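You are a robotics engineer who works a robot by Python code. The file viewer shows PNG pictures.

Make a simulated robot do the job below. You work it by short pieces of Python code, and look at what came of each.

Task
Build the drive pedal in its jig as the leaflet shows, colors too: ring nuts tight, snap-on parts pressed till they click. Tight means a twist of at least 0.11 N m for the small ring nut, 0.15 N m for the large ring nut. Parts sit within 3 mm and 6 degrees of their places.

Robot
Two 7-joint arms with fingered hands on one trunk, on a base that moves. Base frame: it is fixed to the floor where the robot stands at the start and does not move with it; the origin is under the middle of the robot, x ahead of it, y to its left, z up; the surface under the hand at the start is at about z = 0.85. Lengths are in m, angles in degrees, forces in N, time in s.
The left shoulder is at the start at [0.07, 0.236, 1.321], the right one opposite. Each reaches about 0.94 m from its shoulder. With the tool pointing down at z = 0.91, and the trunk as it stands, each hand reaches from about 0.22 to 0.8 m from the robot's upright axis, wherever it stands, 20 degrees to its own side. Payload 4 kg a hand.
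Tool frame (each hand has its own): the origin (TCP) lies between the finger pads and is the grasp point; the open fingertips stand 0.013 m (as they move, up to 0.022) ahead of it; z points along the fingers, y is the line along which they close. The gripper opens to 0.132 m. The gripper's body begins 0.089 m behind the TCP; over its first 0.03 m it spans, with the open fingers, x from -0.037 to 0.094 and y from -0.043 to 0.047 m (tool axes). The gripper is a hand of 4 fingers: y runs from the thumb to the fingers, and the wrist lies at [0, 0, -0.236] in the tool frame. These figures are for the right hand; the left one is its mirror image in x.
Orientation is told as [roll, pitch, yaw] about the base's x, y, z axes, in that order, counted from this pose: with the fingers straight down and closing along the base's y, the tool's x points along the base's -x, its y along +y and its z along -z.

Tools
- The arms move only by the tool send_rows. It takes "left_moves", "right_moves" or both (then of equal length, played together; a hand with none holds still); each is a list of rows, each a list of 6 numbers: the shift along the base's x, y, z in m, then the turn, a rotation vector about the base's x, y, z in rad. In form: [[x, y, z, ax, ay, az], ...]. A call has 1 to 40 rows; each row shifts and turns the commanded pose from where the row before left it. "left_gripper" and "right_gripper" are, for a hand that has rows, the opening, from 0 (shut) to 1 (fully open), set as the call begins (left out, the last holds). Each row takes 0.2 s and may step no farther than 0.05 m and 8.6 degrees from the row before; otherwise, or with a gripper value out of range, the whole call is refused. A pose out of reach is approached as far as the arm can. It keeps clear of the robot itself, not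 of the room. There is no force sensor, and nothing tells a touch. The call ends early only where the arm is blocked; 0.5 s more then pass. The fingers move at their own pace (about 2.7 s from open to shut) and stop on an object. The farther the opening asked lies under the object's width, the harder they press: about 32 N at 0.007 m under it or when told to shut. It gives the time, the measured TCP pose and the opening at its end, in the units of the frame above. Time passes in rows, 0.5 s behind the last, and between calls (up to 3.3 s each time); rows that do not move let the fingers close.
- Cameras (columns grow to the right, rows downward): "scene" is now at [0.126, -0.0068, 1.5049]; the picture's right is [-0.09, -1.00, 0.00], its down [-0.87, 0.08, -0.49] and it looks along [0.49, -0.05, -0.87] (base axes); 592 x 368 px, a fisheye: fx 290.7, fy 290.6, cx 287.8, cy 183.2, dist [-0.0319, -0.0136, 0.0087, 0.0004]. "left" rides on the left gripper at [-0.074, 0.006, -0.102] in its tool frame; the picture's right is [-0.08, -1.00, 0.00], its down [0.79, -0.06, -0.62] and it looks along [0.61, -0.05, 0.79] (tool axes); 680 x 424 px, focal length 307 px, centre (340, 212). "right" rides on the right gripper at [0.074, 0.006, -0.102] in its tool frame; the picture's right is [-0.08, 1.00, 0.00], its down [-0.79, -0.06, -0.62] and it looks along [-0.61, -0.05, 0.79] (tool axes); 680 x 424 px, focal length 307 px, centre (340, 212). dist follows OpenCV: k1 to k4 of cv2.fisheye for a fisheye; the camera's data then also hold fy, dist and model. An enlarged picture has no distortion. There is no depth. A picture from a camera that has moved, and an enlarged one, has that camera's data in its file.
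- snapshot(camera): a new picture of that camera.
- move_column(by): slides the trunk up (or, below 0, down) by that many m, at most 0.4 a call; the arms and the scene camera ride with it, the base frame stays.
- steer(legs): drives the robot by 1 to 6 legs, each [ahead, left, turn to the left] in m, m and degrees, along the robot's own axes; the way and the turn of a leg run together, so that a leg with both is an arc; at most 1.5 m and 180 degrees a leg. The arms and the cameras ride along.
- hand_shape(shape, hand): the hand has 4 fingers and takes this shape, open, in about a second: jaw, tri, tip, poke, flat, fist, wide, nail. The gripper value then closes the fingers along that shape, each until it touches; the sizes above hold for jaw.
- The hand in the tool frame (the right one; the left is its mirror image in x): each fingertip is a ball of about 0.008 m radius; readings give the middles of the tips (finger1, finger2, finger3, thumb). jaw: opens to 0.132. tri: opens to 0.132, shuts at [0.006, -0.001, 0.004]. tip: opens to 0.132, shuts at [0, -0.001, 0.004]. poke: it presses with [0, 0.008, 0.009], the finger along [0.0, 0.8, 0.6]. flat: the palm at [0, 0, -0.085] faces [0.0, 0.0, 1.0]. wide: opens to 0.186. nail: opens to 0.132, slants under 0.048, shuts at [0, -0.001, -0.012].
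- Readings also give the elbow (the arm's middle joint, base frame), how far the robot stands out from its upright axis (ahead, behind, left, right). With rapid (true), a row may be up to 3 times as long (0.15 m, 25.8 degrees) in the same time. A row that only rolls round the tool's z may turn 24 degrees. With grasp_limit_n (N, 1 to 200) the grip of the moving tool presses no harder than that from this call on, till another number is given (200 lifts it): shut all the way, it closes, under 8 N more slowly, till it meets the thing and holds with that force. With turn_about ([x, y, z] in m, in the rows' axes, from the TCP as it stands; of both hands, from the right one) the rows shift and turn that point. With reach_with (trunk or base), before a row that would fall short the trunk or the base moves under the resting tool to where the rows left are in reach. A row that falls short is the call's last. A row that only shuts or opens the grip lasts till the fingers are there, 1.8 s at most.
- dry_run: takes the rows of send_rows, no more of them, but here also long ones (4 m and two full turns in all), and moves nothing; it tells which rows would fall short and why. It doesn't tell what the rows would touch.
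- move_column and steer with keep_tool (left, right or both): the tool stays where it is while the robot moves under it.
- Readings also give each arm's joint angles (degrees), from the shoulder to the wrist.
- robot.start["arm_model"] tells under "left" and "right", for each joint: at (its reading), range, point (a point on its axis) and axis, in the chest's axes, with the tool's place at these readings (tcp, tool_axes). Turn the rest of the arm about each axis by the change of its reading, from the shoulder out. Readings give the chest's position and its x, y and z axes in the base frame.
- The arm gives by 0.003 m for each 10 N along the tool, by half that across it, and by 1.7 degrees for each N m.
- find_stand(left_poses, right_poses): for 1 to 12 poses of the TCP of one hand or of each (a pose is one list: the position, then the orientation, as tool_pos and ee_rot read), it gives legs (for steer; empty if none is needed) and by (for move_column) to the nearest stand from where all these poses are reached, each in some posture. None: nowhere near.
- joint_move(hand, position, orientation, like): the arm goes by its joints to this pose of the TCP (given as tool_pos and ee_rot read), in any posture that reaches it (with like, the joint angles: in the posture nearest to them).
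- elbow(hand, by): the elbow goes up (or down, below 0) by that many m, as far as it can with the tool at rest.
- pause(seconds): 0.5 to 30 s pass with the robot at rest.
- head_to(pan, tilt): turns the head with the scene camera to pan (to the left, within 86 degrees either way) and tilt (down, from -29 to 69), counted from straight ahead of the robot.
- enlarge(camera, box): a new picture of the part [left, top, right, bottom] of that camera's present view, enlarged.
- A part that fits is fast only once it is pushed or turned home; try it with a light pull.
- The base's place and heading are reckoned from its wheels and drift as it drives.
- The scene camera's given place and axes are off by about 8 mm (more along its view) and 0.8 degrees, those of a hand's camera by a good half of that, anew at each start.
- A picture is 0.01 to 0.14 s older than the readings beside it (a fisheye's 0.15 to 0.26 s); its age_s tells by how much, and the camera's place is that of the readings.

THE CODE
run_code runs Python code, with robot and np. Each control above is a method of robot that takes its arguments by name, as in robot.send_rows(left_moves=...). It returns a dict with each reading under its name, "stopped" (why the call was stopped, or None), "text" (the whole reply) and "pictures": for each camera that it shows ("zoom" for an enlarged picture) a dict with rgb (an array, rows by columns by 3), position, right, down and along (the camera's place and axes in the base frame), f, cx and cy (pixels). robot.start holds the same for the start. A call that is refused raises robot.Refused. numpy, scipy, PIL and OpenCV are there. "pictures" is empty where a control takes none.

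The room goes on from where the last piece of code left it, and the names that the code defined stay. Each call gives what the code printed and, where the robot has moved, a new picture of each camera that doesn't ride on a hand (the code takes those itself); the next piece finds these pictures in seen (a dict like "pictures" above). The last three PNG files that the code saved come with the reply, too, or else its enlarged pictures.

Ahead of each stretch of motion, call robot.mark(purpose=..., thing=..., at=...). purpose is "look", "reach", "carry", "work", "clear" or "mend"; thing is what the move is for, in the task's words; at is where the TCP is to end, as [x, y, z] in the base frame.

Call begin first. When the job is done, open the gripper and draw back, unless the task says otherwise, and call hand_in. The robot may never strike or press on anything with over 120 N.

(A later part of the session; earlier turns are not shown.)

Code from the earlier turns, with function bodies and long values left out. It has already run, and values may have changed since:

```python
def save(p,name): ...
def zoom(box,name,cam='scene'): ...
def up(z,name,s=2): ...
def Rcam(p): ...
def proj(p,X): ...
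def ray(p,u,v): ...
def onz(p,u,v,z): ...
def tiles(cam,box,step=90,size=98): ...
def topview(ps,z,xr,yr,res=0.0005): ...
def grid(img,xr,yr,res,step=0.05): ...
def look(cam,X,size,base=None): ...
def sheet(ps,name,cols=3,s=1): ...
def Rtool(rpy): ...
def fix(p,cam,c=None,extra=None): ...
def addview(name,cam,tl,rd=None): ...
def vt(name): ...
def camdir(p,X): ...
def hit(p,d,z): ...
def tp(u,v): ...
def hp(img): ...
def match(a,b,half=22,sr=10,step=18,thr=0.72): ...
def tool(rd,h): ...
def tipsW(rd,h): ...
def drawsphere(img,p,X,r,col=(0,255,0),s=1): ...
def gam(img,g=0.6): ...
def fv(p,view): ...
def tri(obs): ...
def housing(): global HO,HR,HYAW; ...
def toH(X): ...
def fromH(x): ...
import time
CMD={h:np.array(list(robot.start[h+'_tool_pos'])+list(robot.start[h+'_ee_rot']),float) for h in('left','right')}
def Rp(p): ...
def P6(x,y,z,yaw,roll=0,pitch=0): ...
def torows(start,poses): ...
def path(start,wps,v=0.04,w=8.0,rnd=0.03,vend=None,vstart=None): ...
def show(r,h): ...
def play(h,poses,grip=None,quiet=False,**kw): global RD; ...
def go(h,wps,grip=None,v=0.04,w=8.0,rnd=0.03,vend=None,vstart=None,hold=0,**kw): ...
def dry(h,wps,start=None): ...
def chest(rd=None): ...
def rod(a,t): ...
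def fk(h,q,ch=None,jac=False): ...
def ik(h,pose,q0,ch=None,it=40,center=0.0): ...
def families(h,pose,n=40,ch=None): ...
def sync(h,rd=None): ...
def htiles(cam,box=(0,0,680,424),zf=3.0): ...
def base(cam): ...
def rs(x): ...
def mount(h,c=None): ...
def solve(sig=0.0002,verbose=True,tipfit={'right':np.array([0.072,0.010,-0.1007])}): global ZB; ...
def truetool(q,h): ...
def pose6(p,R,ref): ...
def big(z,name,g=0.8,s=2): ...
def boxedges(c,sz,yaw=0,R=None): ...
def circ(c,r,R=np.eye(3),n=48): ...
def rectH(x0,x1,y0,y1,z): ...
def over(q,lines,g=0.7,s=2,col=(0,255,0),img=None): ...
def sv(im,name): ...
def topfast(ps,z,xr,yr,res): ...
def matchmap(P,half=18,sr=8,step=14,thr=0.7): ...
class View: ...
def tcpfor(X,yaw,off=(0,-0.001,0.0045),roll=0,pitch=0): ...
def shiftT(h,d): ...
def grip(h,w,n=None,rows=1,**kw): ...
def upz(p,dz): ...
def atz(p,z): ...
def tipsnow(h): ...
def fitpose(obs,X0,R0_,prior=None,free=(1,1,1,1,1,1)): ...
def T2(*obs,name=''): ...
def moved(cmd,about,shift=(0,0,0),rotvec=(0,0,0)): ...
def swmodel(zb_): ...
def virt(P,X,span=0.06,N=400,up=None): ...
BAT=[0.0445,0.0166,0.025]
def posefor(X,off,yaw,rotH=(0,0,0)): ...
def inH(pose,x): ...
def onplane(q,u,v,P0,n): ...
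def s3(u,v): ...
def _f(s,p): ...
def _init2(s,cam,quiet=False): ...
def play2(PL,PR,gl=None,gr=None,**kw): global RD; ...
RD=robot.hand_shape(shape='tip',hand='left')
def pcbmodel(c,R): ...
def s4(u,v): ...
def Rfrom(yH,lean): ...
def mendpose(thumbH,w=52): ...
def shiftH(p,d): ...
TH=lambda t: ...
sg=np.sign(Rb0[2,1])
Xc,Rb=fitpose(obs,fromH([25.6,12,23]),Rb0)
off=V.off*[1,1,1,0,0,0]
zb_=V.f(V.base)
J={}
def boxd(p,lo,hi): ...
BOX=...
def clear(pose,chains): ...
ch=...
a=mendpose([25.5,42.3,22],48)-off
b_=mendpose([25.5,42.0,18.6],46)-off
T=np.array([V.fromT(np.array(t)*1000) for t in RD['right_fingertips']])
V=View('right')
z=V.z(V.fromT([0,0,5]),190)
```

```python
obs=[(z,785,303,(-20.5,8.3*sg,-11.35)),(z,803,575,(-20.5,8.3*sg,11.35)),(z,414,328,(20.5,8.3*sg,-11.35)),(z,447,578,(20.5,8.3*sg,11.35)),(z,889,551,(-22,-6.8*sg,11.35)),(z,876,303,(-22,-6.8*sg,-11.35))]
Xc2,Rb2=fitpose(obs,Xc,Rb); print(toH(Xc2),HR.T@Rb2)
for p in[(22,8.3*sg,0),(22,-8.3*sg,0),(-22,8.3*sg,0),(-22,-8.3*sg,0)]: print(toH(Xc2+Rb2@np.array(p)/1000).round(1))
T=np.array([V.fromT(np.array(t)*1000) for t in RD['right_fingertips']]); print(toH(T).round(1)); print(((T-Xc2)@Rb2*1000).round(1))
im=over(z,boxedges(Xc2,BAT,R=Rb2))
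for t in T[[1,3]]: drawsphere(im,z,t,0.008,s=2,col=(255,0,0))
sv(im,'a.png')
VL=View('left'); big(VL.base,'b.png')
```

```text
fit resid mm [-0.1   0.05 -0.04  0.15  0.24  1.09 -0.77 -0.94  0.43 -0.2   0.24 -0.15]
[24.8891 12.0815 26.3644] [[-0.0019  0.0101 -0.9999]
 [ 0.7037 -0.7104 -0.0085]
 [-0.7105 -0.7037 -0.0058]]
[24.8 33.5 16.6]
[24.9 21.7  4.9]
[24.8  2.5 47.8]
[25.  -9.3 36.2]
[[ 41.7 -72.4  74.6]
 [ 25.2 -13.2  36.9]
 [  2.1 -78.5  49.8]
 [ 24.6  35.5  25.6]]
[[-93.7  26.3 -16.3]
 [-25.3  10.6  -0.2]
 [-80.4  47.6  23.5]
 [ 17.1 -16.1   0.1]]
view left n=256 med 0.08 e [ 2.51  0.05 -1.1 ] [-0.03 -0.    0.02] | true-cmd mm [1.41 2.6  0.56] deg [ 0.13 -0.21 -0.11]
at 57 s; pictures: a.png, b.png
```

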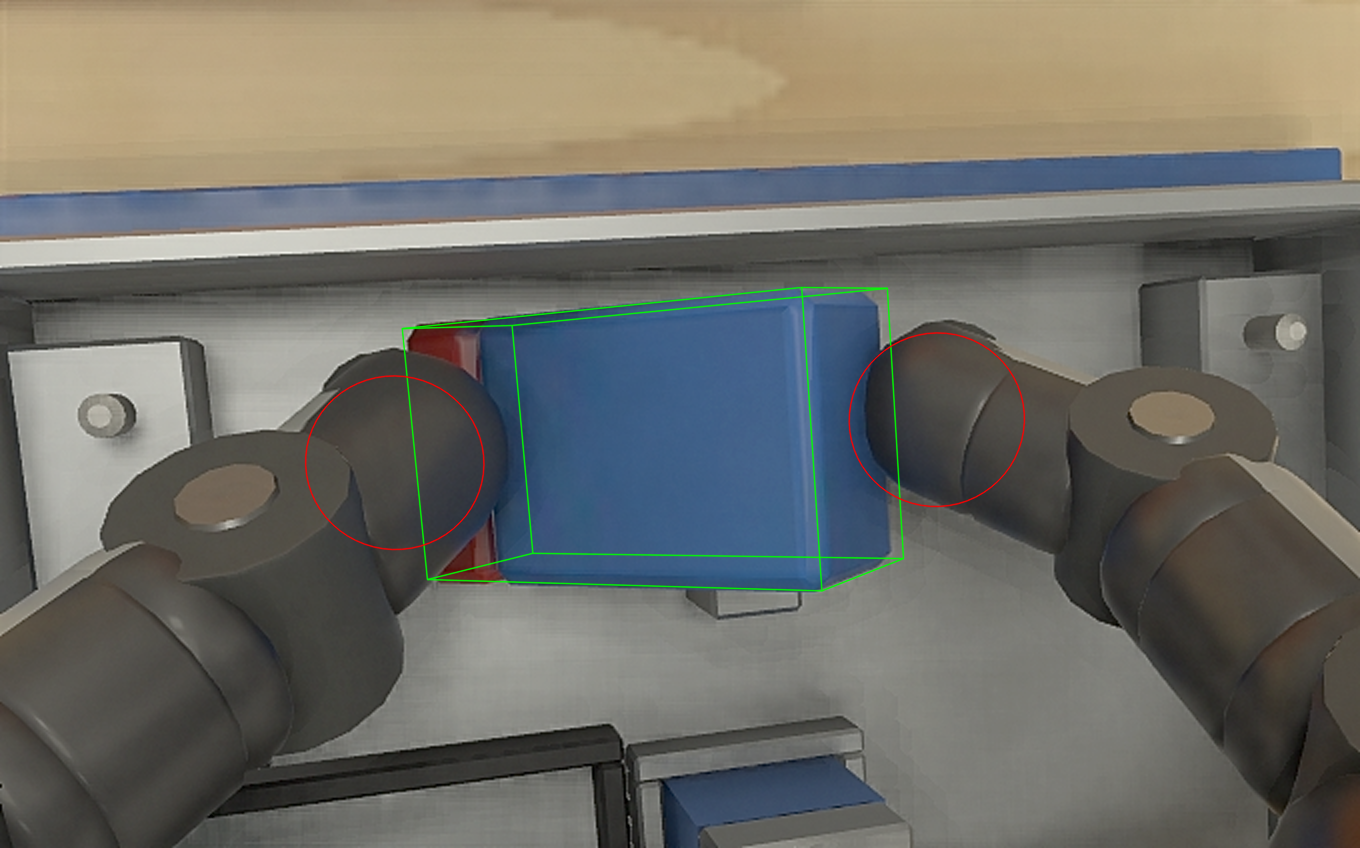

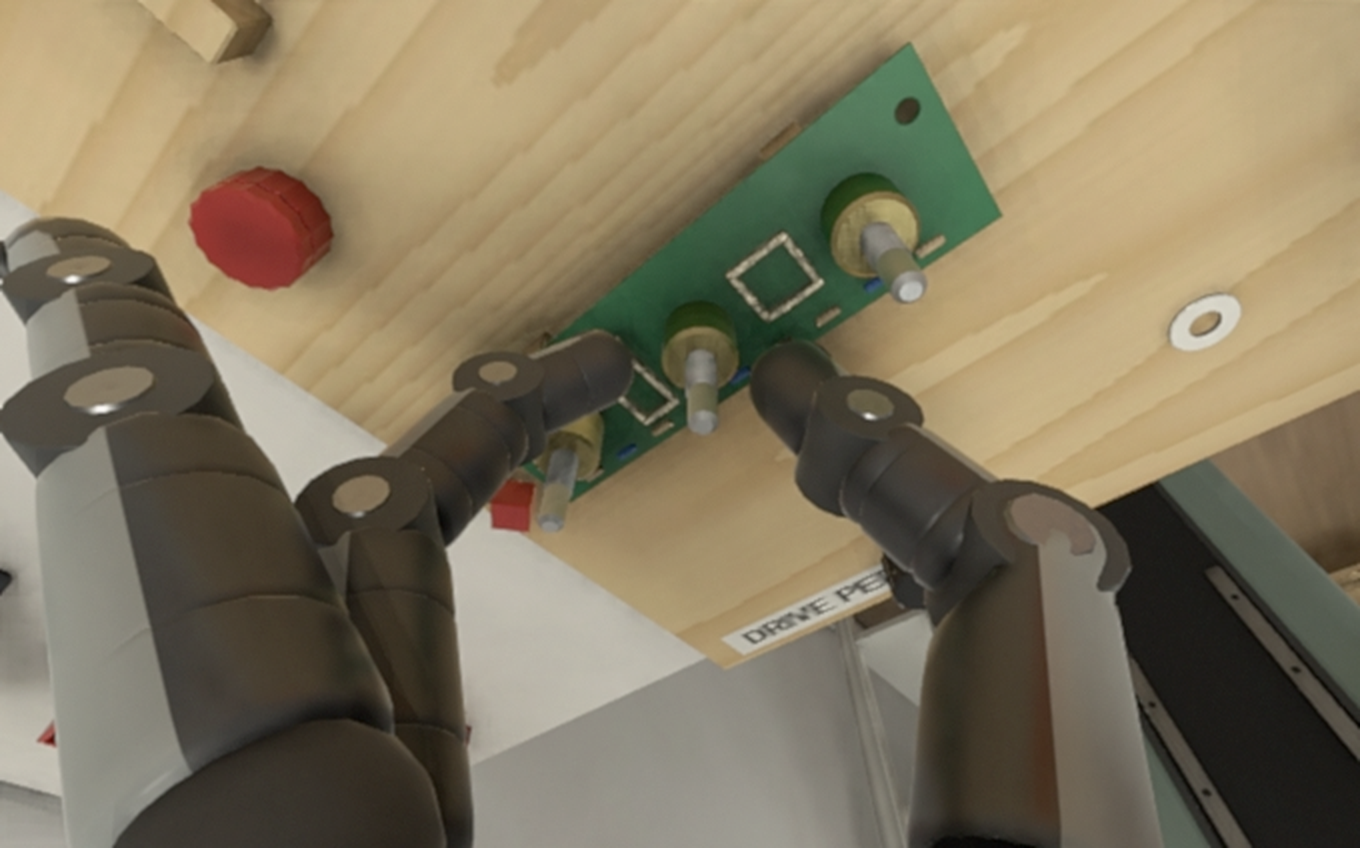

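```python
def chains(w):
    d=(w-52)/2
    return [[([0,-36.5-d,4.2],9.3),(J['tD']+[0,-d*0.8,0],10.6),(J['tP']+[0,-d*0.45,0],12),([0,-30,-85],12)],[([0,33.8+d,4.7],8),(J['fD']+[0,d*0.85,0],8.8),(J['fP']+[0,d*0.45,0],10),([0,30,-85],10)]]+\
      [[([x,101,-11],8),([x,92,-30],8.8),([x,68,-55],10),([x,30,-85],10)] for x in(23,-23)]
def fingerpose(f,w,roll,lean,x=24.5):
    R=Rfrom([0,-np.cos(np.radians(roll)),np.sin(np.radians(roll))],lean)
    return pose6(fromH([x,*f])-R@np.array([0,7.8+w/2,4.7])/1000,R,[0,0,0,0,0,188])
def bat2d(p,th):
    t=np.radians(th); d=np.array(p)-[21.7,4.7]; a=d@[-np.cos(t),np.sin(t)]; b_=d@[np.sin(t),np.cos(t)]
    return np.hypot(max(-a,a-44.3,0),max(-b_,b_-16.6,0))
STEPS=[((-21.5,29),46,8),((-17,31.5),46,7),((-13,34),42,7),((-7,37),38,7),((-1.5,39),34,7),((5,42),28,7),((11,44),24,7)]
for f,w,roll in STEPS:
    p=fingerpose(f,w,roll,-35); th=next(t for t in np.arange(37,100,0.5) if bat2d(f,t)>=8); tb=inH(p,[0,-10.5-w/2,4.2])
    print(f,w,'tilt',th,'thumb',tb.round(1),'gap %.1f'%(bat2d(tb[1:],th)-9.3),clear(p,chains(w)))
r=dry('right',[fingerpose(f,w,roll,-35) for f,w,roll in STEPS]+[shiftH(fingerpose((11,44),24,7,-35),[0,0,40])])
```

```text
(-21.5, 29) 46 tilt 37.0 thumb [24.2 42.2 20.5] gap 1.5 {'wallL': np.float64(4.4), 'blkL': np.float64(2.3)}
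(-17, 31.5) 46 tilt 44.5 thumb [24.2 46.9 24.1] gap 6.2 {'wallL': np.float64(3.9), 'blkL': np.float64(0.5)}
(-13, 34) 42 tilt 50.5 thumb [24.2 46.9 27.1] gap 7.8 {'wallL': np.float64(5.4), 'blkL': np.float64(2.6)}
(-7, 37) 38 tilt 59.5 thumb [24.2 48.9 30.5] gap 10.7 {'wallL': np.float64(5.8), 'wallR': np.float64(5.8), 'blkL': np.float64(4.6)}
(-1.5, 39) 34 tilt 67.5 thumb [24.2 50.5 33. ] gap 11.5 {'wallL': np.float64(5.7)}
(5, 42) 28 tilt 77.5 thumb [24.2 51.  36.8] gap 9.6 {}
(11, 44) 24 tilt 37.0 thumb [24.2 53.  39.3] gap 20.8 {}
every row is in reach
right fingertips at the last pose, as now bent (base frame): [[0.47, -0.087, 0.983], [0.447, -0.025, 0.956], [0.433, -0.094, 0.956], [0.438, 0.024, 0.951]]
at 57 s; pictures: scene
```

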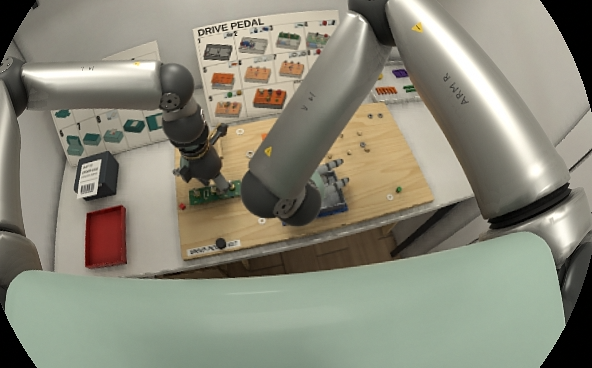

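```python
off=np.array([0.0007,-0.0005,0.0004,0,0,0])
go('right',[fingerpose((-17.5,31.5),42,8,-34)-off],grip=0.042,v=0.002,w=2.5,quiet=True)
go('right',[fingerpose((-13,34),41,7,-35)-off,fingerpose((-7,37),41,7,-35)-off],v=0.003,rnd=0.001)
V=View('right'); z=V.z(V.fromT([0,0,5]),190); sv(over(z,[]),'a.png')
T=np.array([V.fromT(np.array(t)*1000) for t in RD['right_fingertips']]); print(toH(T).round(1))
```

```text
right t=60.1 [ 0.4424 -0.0116  0.9085] [   9.    34.7 -166.7] off mm [ 0.8 -0.1  1.4] deg [ 0.5 -0.2  0.3] w 0.0404 stop None
view right n=197 med 0.10 e [ 0.24 -1.04  0.37] [-0.05 -0.   -0.13] | true-cmd mm [ 0.66 -1.28  0.64] deg [ 0.55 -0.44  0.47]
[[ 39.9 -67.3  63.4]
 [ 23.5  -5.2  37.4]
 [  0.9 -72.7  40. ]
 [ 23.3  48.7  31.4]]
at 60 s; pictures: scene, a.png
```

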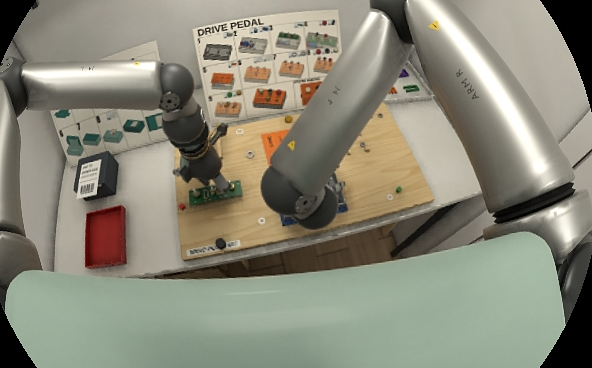

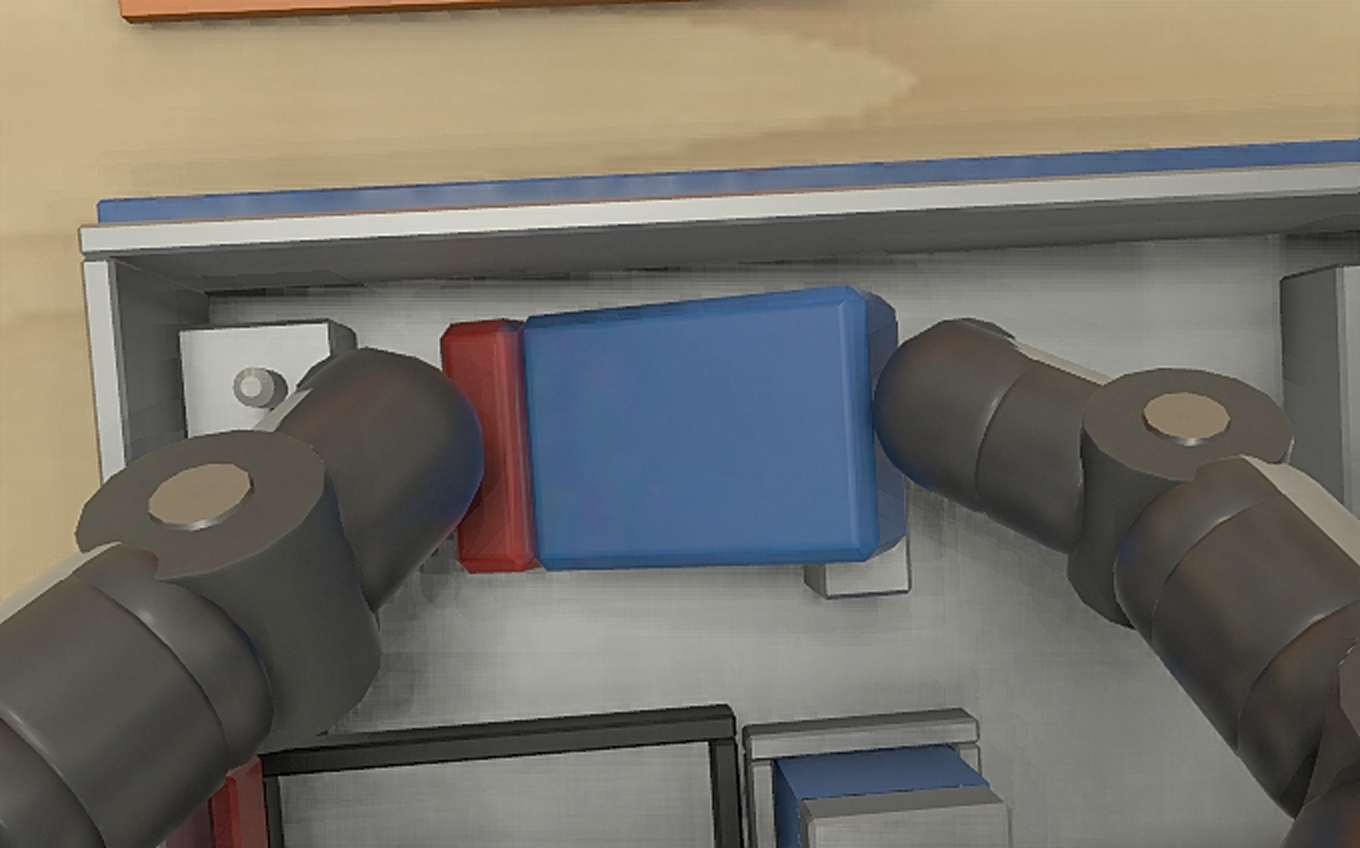

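```python
obs=[(z,840,299,(-20.5,8.3*sg,-11.35)),(z,858,548,(-20.5,8.3*sg,11.35)),(z,452,331,(20.5,8.3*sg,-11.35)),(z,472,563,(20.5,8.3*sg,11.35)),(z,905,533,(-22,-6.8*sg,11.35)),(z,895,313,(-22,-6.8*sg,-11.35))]
Xc,Rb=fitpose(obs,Xc,Rb); print(toH(Xc),(HR.T@Rb)[:,0]); print(RD['right_fingertips'],V.toT(tipsnow('right')).round(1))
for p in[(22,8.3*sg,0),(22,-8.3*sg,0),(-22,8.3*sg,0),(-22,-8.3*sg,0)]: print(toH(Xc+Rb@np.array(p)/1000).round(1))
import math
def sim(y0,handfn,T,mup=0.8,muf=0.3,lim=5.0,trace=False):
    """battery in the y-z plane (mm, N, ms-free units); handfn(t)->(centre y,z,roll,least opening)"""
    L,Wt=22.15,8.3; m=0.045e-3; I=m*(44.3**2+16.6**2)/12; dt=1e-4
    th=math.atan2(13,y0-4.6); e=(math.cos(th),-math.sin(th)); n=(math.sin(th),math.cos(th))
    y=y0-L*e[0]+Wt*n[0]; zz=4.7-L*e[1]+Wt*n[1]; vy=vz=w_=0.; anch={}; op=handfn(0)[3]; out=[]; sq=0
    for k in range(int(T/dt)):
        c,s=math.cos(th),math.sin(th); Fy=0;Fz=-m*9810;M=0; cy,cz,ro,wmin=handfn(k*dt); ro=math.radians(ro)
        if op>wmin and sq<lim: op-=25*dt
        elif op<wmin: op=wmin
        cons=[]
        for a in(-L,L):
            for b in(-Wt,Wt):
                py=y+a*c+b*s; pz=zz-a*s+b*c
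                if pz<4.7: cons.append((('f',a,b),py,pz,0,1,4.7-pz,muf,20,0,0))
        hh=op/2; balls=[('F',cy-(7.8+hh)*math.cos(ro),cz+(7.8+hh)*math.sin(ro),8,mup,2),('T',cy+(10.3+hh)*math.cos(ro),cz-(10.3+hh)*math.sin(ro),9.3,mup,2),('B',4.1,17.2,0.5,muf,20),('B2',-4.1,17.2,0.5,muf,20)]
        for nm,by,bz,r,mu,K in balls:
            a=(by-y)*c-(bz-zz)*s; b=(by-y)*s+(bz-zz)*c; aa=max(-L,min(L,a)); bb=max(-Wt,min(Wt,b)); d=math.hypot(a-aa,b-bb)
            if 1e-9<d<r:
                py=y+aa*c+bb*s; pz=zz-aa*s+bb*c; cons.append((nm,py,pz,(py-by)/d,(pz-bz)/d,r-d,mu,K,by,bz))
        na={}; sqs=[0,0]
        for nm,py,pz,ny,nz,pen,mu,K,by,bz in cons:
            ry,rz=py-y,pz-zz; uy=vy+w_*rz; uz=vz-w_*ry; st=0
            if nm in anch: st,oy,oz=anch[nm]; uy-=(by-oy)/dt; uz-=(bz-oz)/dt
            N=max(0,K*pen-0.01*(uy*ny+uz*nz)); ut=-uy*nz+uz*ny; st+=ut*dt; F=-K*st-0.004*ut
            if abs(F)>mu*N: F=math.copysign(mu*N,F); st=-F/K
            na[nm]=(st,by,bz); fy=N*ny-F*nz; fz=N*nz+F*ny; Fy+=fy;Fz+=fz; M+=rz*fy-ry*fz
            if nm=='F': sqs[0]=fy
            if nm=='T': sqs[1]=-fy
        anch=na; sq=min(sqs); vy+=Fy/m*dt; vz+=Fz/m*dt; w_+=M/I*dt; y+=vy*dt; zz+=vz*dt; th+=w_*dt
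        if k%2500==0 or k==int(T/dt)-1: out.append((round(math.degrees(th)),round(op)))
    loc=[(round((b[1]-y)*c-(b[2]-zz)*s,1),round((b[1]-y)*s+(b[2]-zz)*c,1)) for b in balls[:2]]
    return out,(round(y,1),round(zz,1)),loc,round(sq,1)
t0=time.time()
for mup in(0.5,0.8,1.1): print('first try',mup,sim(22.6,lambda t:(10,27.7,16,47 if t<0.1 else 0),1.0,mup,0.3,10))
print(time.time()-t0)
```

```text
fit resid mm [ 0.28  0.14 -0.16 -0.09  0.08  0.62 -0.39 -0.43  0.17  0.01  0.02 -0.24]
[23.5671 19.9519 20.6253] [-0.0001  0.9095 -0.4158]
[[0.0228, 0.0908, -0.0013], [-0.0006, 0.0257, 0.004], [-0.0229, 0.0929, -0.004], [0.0, -0.0285, 0.0031]] [[ 22.2  89.2  -1.3]
 [  0.3  23.7   3.7]
 [-23.6  89.5  -3.6]
 [  0.7 -30.3   2.7]]
[23.6 43.4 19. ]
[23.5 36.5  3.9]
[23.6  3.4 37.3]
[23.5 -3.5 22.2]
first try 0.5 ([(36, 47), (34, 43), (35, 37), (36, 33), (36, 33)], (9.6, 24.0), [(-24.8, -5.0), (23.4, 12.2)], 10.0)
first try 0.8 ([(36, 47), (34, 43), (35, 37), (35, 34), (35, 34)], (9.5, 24.1), [(-24.9, -4.9), (23.9, 12.2)], 10.0)
first try 1.1 ([(36, 47), (34, 43), (35, 37), (35, 34), (35, 34)], (9.5, 24.1), [(-24.9, -4.9), (23.9, 12.2)], 10.0)
0.16629266738891602
at 60 s; pictures: scene
```

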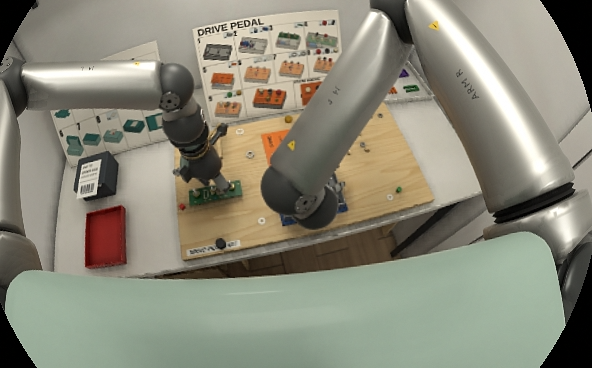

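```python
def handpath(c0,c1,r0,r1,t0=0.25,t1=1.2,w0=46):
    def f(t):
        s=min(1,max(0,(t-t0)/(t1-t0))); return (c0[0]+(c1[0]-c0[0])*s,c0[1]+(c1[1]-c0[1])*s,r0+(r1-r0)*s,w0 if t<0.05 else 0)
    return f
for y0 in(24,21):
  for c0,c1,r0,r1 in(((11,23.5),(15,30),2,2),((11,25),(15,31),0,2),((10,25),(15,31),-4,2),((11,26.5),(15,32),5,5)):
    p=fingerpose((c0[0]-30.8*np.cos(np.radians(r0)),c0[1]+30.8*np.sin(np.radians(r0))),46,r0,-30); p1=fingerpose((c1[0]-16,c1[1]+16*np.sin(np.radians(r1))),16.5,r1,-30)
    print(y0,c0,c1,r0,clear(p,chains(46)),clear(p1,chains(16)))
    for mup,muf in((0.15,0.25),(0.5,0.3),(1.0,0.3),(1.0,0.5)): print('    ',mup,muf,sim(y0,handpath(c0,c1,r0,r1),2.0,mup,muf,6))
```

```text
24 (11, 23.5) (15, 30) 2 {'wallR': np.float64(3.6), 'blkL': np.float64(1.7)} {'wallR': np.float64(3.8)}
     0.15 0.25 ([(34, 46), (36, 41), (42, 35), (48, 28), (58, 22), (82, 16), (90, 10), (90, 10), (90, 10)], (15.6, 26.8), [(-3.6, -13.3), (-2.6, 14.5)], 6.0)
     0.5 0.3 ([(34, 46), (36, 41), (42, 35), (48, 28), (58, 22), (75, 16), (76, 11), (76, 11), (76, 11)], (16.0, 28.2), [(-5.8, -13.5), (2.4, 14.8)], 6.0)
     1.0 0.3 ([(34, 46), (30, 41), (44, 35), (48, 28), (57, 22), (63, 16), (63, 15), (63, 15), (63, 15)], (16.5, 28.2), [(-9.8, -14.1), (6.4, 15.3)], 6.0)
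     1.0 0.5 ([(34, 46), (33, 41), (41, 35), (48, 28), (57, 22), (62, 16), (62, 16), (62, 16), (62, 16)], (16.6, 28.1), [(-10.2, -14.1), (6.7, 15.3)], 6.0)
24 (11, 25) (15, 31) 0 {'wallR': np.float64(3.1), 'blkL': np.float64(3.2)} {'wallR': np.float64(4.3)}
     0.15 0.25 ([(34, 46), (34, 41), (40, 35), (47, 28), (58, 22), (82, 16), (90, 10), (90, 10), (90, 10)], (15.6, 26.8), [(-4.6, -13.3), (-3.6, 14.6)], 6.0)
     0.5 0.3 ([(34, 46), (33, 41), (40, 35), (47, 28), (58, 22), (75, 16), (76, 11), (76, 11), (76, 11)], (16.3, 28.2), [(-6.8, -13.5), (1.4, 14.8)], 6.0)
     1.0 0.3 ([(34, 46), (33, 41), (40, 35), (47, 28), (57, 22), (63, 16), (63, 16), (63, 16), (63, 16)], (17.0, 28.1), [(-11.1, -14.1), (5.4, 15.3)], 6.0)
     1.0 0.5 ([(34, 46), (34, 41), (40, 35), (47, 28), (56, 22), (62, 16), (62, 16), (62, 16), (62, 16)], (17.1, 28.1), [(-11.5, -14.1), (5.7, 15.3)], 6.0)
24 (10, 25) (15, 31) -4 {'wallR': np.float64(0.4), 'blkL': np.float64(5.5)} {'wallR': np.float64(4.3)}
     0.15 0.25 ([(34, 46), (28, 41), (37, 35), (45, 28), (57, 22), (82, 16), (90, 10), (90, 10), (90, 10)], (15.6, 26.8), [(-4.6, -13.3), (-3.6, 14.6)], 6.0)
     0.5 0.3 ([(34, 46), (28, 41), (37, 35), (45, 28), (57, 22), (75, 16), (76, 11), (76, 11), (76, 11)], (16.3, 28.2), [(-6.8, -13.5), (1.4, 14.8)], 6.0)
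     1.0 0.3 ([(34, 46), (29, 41), (33, 35), (45, 28), (56, 22), (62, 16), (62, 16), (62, 16), (62, 16)], (17.0, 28.1), [(-11.2, -14.1), (5.5, 15.3)], 6.0)
     1.0 0.5 ([(34, 46), (33, 41), (37, 35), (45, 28), (55, 22), (61, 16), (61, 16), (61, 16), (61, 16)], (17.1, 28.1), [(-11.6, -14.1), (5.7, 15.3)], 6.0)
24 (11, 26.5) (15, 32) 5 {'blkL': np.float64(2.4)} {}
     0.15 0.25 ([(34, 46), (30, 41), (51, 35), (57, 28), (64, 22), (86, 16), (90, 10), (90, 10), (90, 10)], (15.6, 26.8), [(-6.3, -13.3), (-3.9, 14.6)], 6.0)
     0.5 0.3 ([(34, 46), (30, 41), (34, 35), (70, 29), (89, 22), (87, 16), (89, 10), (89, 10), (89, 10)], (15.7, 27.1), [(-6.4, -13.3), (-3.2, 14.6)], 6.0)
     1.0 0.3 ([(34, 46), (29, 41), (33, 35), (34, 32), (35, 29), (37, 27), (37, 27), (37, 27), (37, 27)], (20.3, 24.5), [(-26.8, -8.5), (11.5, 15.4)], 6.0)
     1.0 0.5 ([(34, 46), (29, 41), (36, 35), (53, 28), (60, 22), (65, 16), (65, 16), (65, 16), (65, 16)], (17.3, 28.2), [(-12.2, -14.0), (4.7, 15.2)], 6.0)
21 (11, 23.5) (15, 30) 2 {'wallR': np.float64(3.6), 'blkL': np.float64(1.7)} {'wallR': np.float64(3.8)}
     0.15 0.25 ([(38, 46), (36, 41), (42, 35), (48, 28), (58, 22), (82, 16), (90, 10), (90, 10), (90, 10)], (15.6, 26.8), [(-3.6, -13.3), (-2.6, 14.5)], 6.0)
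     0.5 0.3 ([(38, 46), (36, 41), (42, 35), (48, 28), (58, 22), (75, 16), (76, 11), (76, 11), (76, 11)], (16.0, 28.2), [(-5.8, -13.5), (2.4, 14.8)], 6.0)
     1.0 0.3 ([(38, 46), (30, 41), (44, 35), (48, 28), (57, 22), (63, 16), (63, 15), (63, 15), (63, 15)], (16.5, 28.2), [(-9.8, -14.1), (6.4, 15.3)], 6.0)
     1.0 0.5 ([(38, 46), (37, 41), (43, 35), (49, 28), (57, 22), (62, 16), (62, 16), (62, 16), (62, 16)], (16.6, 28.1), [(-10.2, -14.1), (6.7, 15.3)], 6.0)
21 (11, 25) (15, 31) 0 {'wallR': np.float64(3.1), 'blkL': np.float64(3.2)} {'wallR': np.float64(4.3)}
     0.15 0.25 ([(38, 46), (34, 41), (40, 35), (47, 28), (58, 22), (82, 16), (90, 10), (90, 10), (90, 10)], (15.6, 26.8), [(-4.6, -13.3), (-3.6, 14.6)], 6.0)
     0.5 0.3 ([(38, 46), (29, 41), (40, 35), (47, 28), (58, 22), (75, 16), (76, 11), (76, 11), (76, 11)], (16.3, 28.2), [(-6.8, -13.5), (1.4, 14.8)], 6.0)
     1.0 0.3 ([(38, 46), (33, 41), (40, 35), (47, 28), (57, 22), (63, 16), (63, 16), (63, 16), (63, 16)], (17.0, 28.1), [(-11.1, -14.1), (5.4, 15.3)], 6.0)
     1.0 0.5 ([(38, 46), (38, 41), (43, 35), (50, 28), (56, 22), (62, 16), (62, 16), (62, 16), (62, 16)], (17.1, 28.1), [(-11.5, -14.1), (5.7, 15.3)], 6.0)
21 (10, 25) (15, 31) -4 {'wallR': np.float64(0.4), 'blkL': np.float64(5.5)} {'wallR': np.float64(4.3)}
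     0.15 0.25 ([(38, 46), (28, 41), (37, 35), (45, 28), (57, 22), (82, 16), (90, 10), (90, 10), (90, 10)], (15.6, 26.8), [(-4.6, -13.3), (-3.6, 14.6)], 6.0)
     0.5 0.3 ([(38, 46), (28, 41), (37, 35), (45, 28), (57, 22), (75, 16), (76, 11), (76, 11), (76, 11)], (16.3, 28.2), [(-6.8, -13.5), (1.4, 14.8)], 6.0)
     1.0 0.3 ([(38, 46), (29, 41), (33, 35), (45, 28), (56, 22), (62, 16), (62, 16), (62, 16), (62, 16)], (17.0, 28.1), [(-11.2, -14.1), (5.5, 15.3)], 6.0)
     1.0 0.5 ([(38, 46), (37, 41), (41, 35), (48, 28), (55, 22), (61, 16), (61, 16), (61, 16), (61, 16)], (17.1, 28.1), [(-11.6, -14.1), (5.7, 15.3)], 6.0)
21 (11, 26.5) (15, 32) 5 {'blkL': np.float64(2.4)} {}
     0.15 0.25 ([(38, 46), (30, 41), (51, 35), (57, 28), (64, 22), (86, 16), (90, 10), (90, 10), (90, 10)], (15.6, 26.8), [(-6.3, -13.3), (-3.9, 14.6)], 6.0)
     0.5 0.3 ([(38, 46), (30, 41), (34, 35), (70, 29), (89, 22), (87, 16), (88, 10), (88, 10), (88, 10)], (15.7, 27.1), [(-6.4, -13.3), (-3.2, 14.6)], 6.0)
     1.0 0.3 ([(38, 46), (29, 41), (33, 35), (34, 32), (35, 29), (37, 27), (37, 27), (37, 27), (37, 27)], (20.3, 24.5), [(-26.8, -8.4), (11.5, 15.4)], 6.0)
     1.0 0.5 ([(38, 46), (40, 41), (44, 35), (51, 28), (60, 22), (65, 16), (65, 16), (65, 16), (65, 16)], (17.3, 28.2), [(-12.2, -14.0), (4.7, 15.2)], 6.0)
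at 60 s; pictures: none, as the robot has not moved
```

```python
Rm=Rfrom([0,-np.cos(np.radians(11)),np.sin(np.radians(11))],-32)
go('right',[mendpose([23.6,51,31],50)-off,mendpose([23.6,50.3,25.8],50)-off,mendpose([23.6,40.3,24],50)-off],grip=0.050,v=0.003,w=2,rnd=0.001,vstart=0.001); print(RD['right_fingertips'])
V=View('right'); z=V.z(V.fromT([0,0,5]),190); sv(over(z,[]),'a.png')
T=np.array([V.fromT(np.array(t)*1000) for t in RD['right_fingertips']]); print(toH(T).round(1))
```

```text
right t=62.4 [ 0.4444 -0.026   0.9053] [  12.8   31.7 -165. ] off mm [1.2 0.6 1.2] deg [-0.2 -0.1  0. ] w 0.0503 stop None
[[0.0234, 0.0982, -0.0075], [0.0002, 0.0325, 0.0049], [-0.0228, 0.1026, -0.0118], [0.0001, -0.0346, 0.0036]]
view right n=140 med 0.09 e [ 0.87 -0.36  0.87] [-0.09  0.03 -0.04] | true-cmd mm [1.16 0.07 1.  ] deg [-0.07 -0.18  0.06]
[[ 37.8 -85.9  72.1]
 [ 24.7 -25.8  37.1]
 [ -3.5 -94.4  52.2]
 [ 23.8  40.2  25.4]]
at 62 s; pictures: scene, a.png
```

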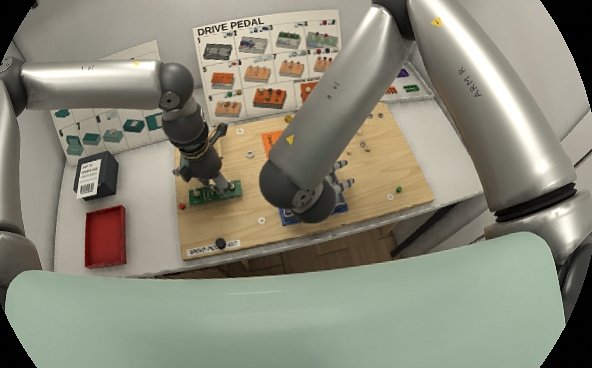

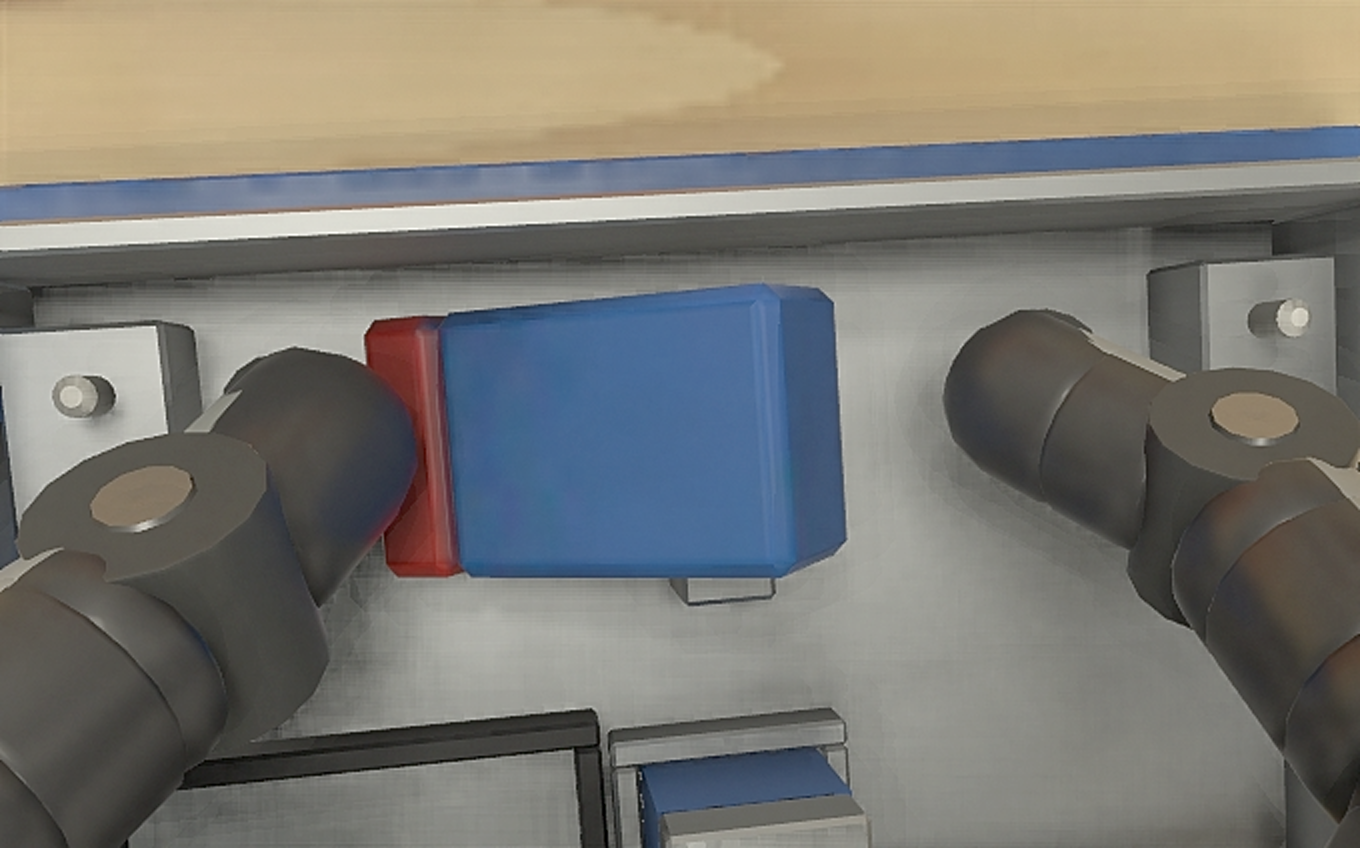

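```python
off=np.array([0.001,-0.0003,0.0008,0,0,0])
def centrepose(c,roll,lean,x=23.8):
    R=Rfrom([0,-np.cos(np.radians(roll)),np.sin(np.radians(roll))],lean); return pose6(fromH([x,*c])-R@np.array([0,0,4.5])/1000,R,[0,0,0,0,0,188])
p0=centrepose((9.5,23.3),1,-30); print(clear(p0,chains(50)))
go('right',[p0-off],v=0.003,w=3,quiet=True)
V=View('right'); z=V.z(V.fromT([0,0,5]),190); im0=over(z,[],s=1)
T=np.array([V.fromT(np.array(t)*1000) for t in RD['right_fingertips']]); print(toH(T).round(1))
sv(im0,'a.png')
```

```text
{'wallR': np.float64(4.0), 'blkL': np.float64(1.4)}
view right n=137 med 0.10 e [-0.45 -0.3   0.46] [-0.25 -0.   -0.14] | true-cmd mm [ 0.97 -0.81 -0.32] deg [ 0.34 -0.14  0.08]
[[ 37.9 -88.7  46.4]
 [ 24.  -23.5  22.7]
 [ -4.4 -93.5  27.3]
 [ 23.4  43.6  22.2]]
at 64 s; pictures: scene, a.png
```

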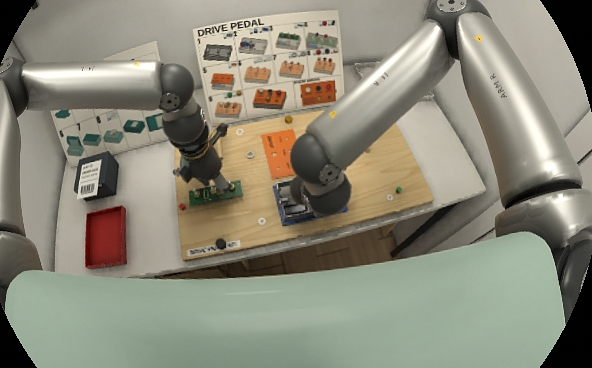

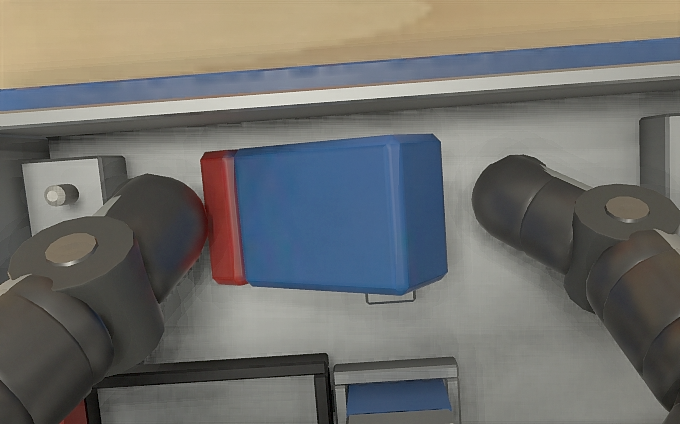

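```python
c=CMD['right'].copy()
ps=[shiftH(c,d) for d in([0,0.5,1.0],[0,2,3.5],[0,4,6.5],[0,5.5,8],[0,5.5,8],[0,5.5,8],[0,5.5,8],[0,5.5,12],[0,5.5,20],[0,5.5,30],[0,5.5,37],[0,5.5,40])]
play('right',ps,grip=0.0,grasp_limit_n=16); print(RD['right_fingertips'])
V=View('right'); z=V.z(V.fromT([0,0,5]),220); sv(over(z,[]),'a.png')
VS=View('scene'); big(VS.z(V.fromT([0,0,5]),90),'b.png')
```

```text
right t=66.5 [ 0.443  -0.0183  0.9376] [   1.4   29.9 -171.2] off mm [ 1.1 -0.2  1. ] deg [ 0.2 -0.1  0.2] w 0.0174 stop None
[[0.024, 0.1012, -0.0116], [-0.0001, 0.004, 0.0051], [-0.0228, 0.1026, -0.0118], [0.0002, -0.0298, 0.0048]]
view right n=251 med 0.16 e [ 0.35 -0.22  0.69] [-0.08 -0.07  0.04] | true-cmd mm [ 1.17 -0.56  0.31] deg [ 0.37 -0.12  0.18]
view scene n=1144 med 0.10 e [-0.09  0.03 -0.13] [-0.02  0.    0.01]
at 67 s; pictures: scene, a.png, b.png
```

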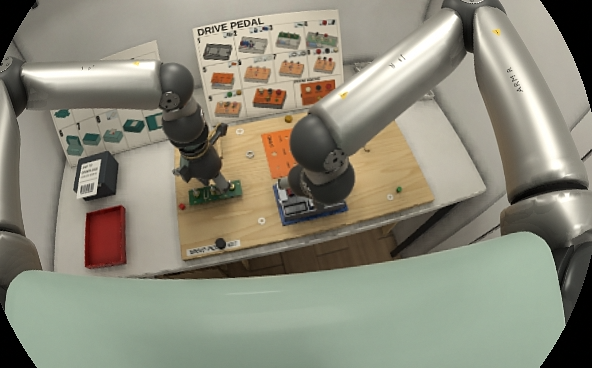

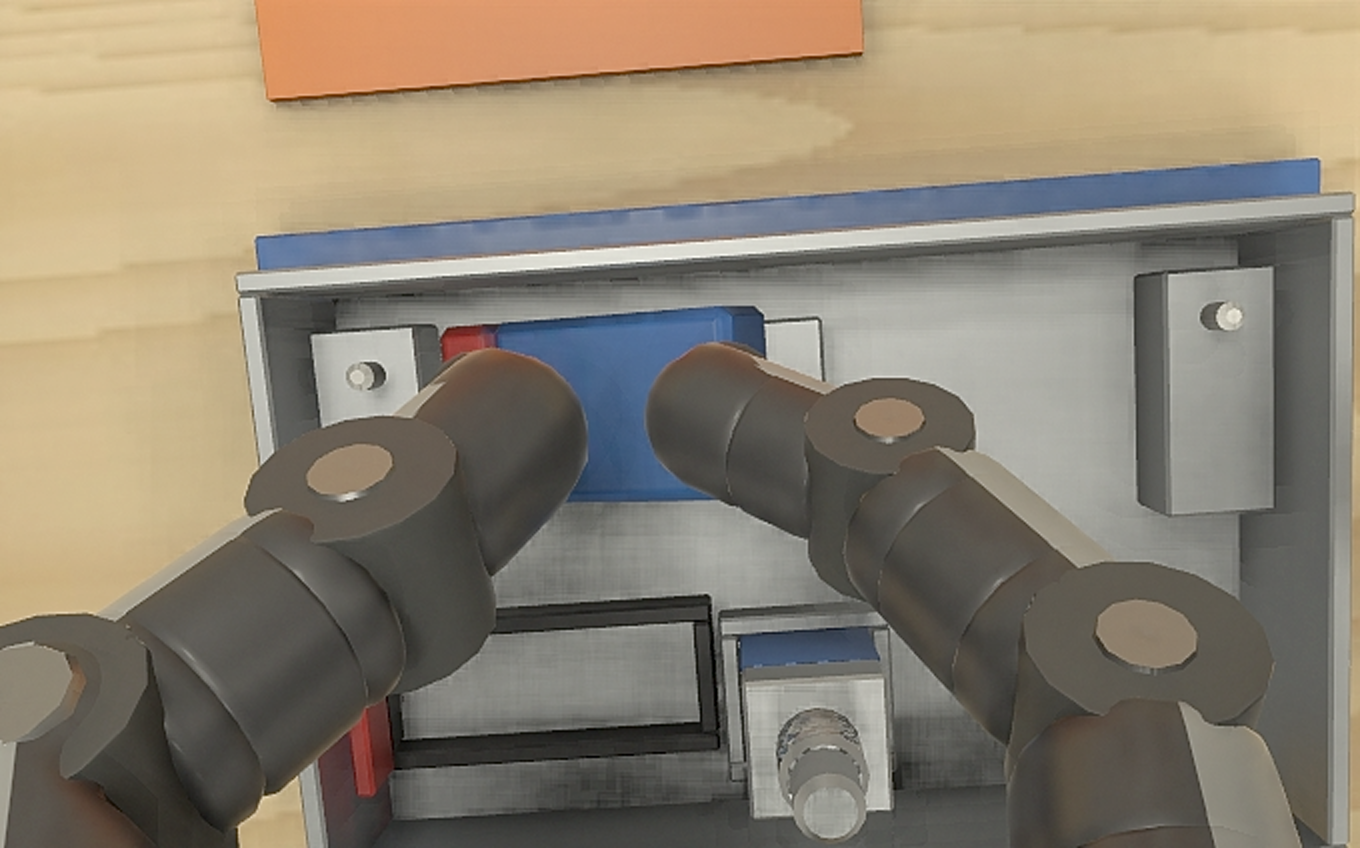

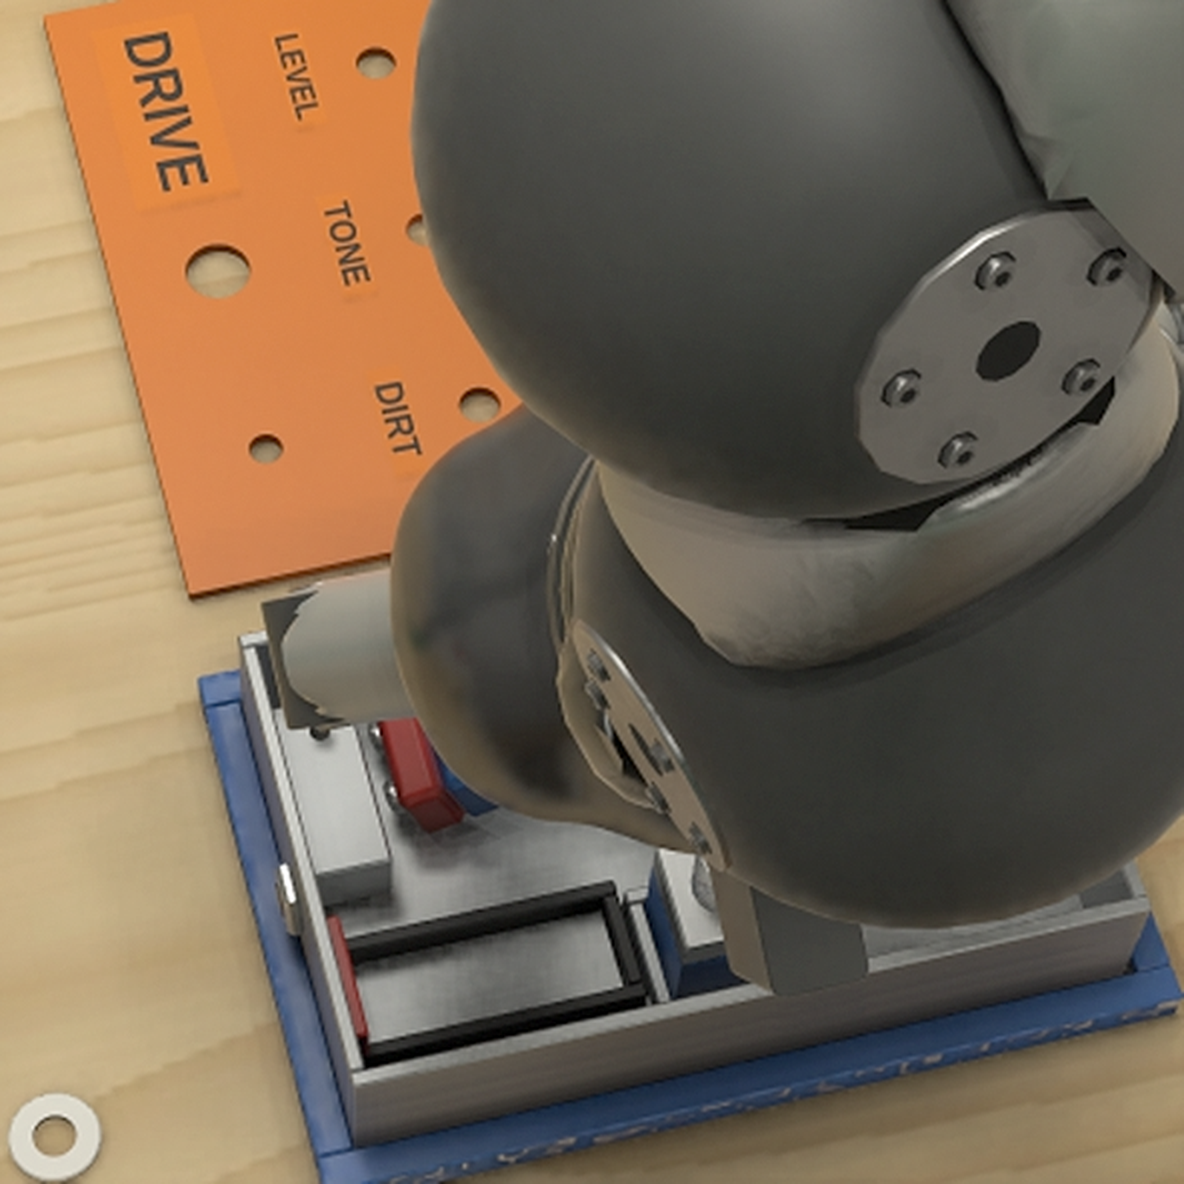

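```python
zS=VS.z(fromH([24,35,15]),90); sv(over(zS,[],g=0.8,s=4)[900:1500,850:1550],'a.png')
z=V.z(fromH([28,28,22]),110); sv(over(z,[],g=0.6),'b.png'); print(V.toT(tipsnow('right')).round(1))
```

```text
[[ 22.1 100.6 -12.4]
 [ -0.6   2.4   4.2]
 [-24.5 101.4 -12.7]
 [ -0.5 -20.9   2.5]]
at 67 s; pictures: scene, a.png, b.png
```

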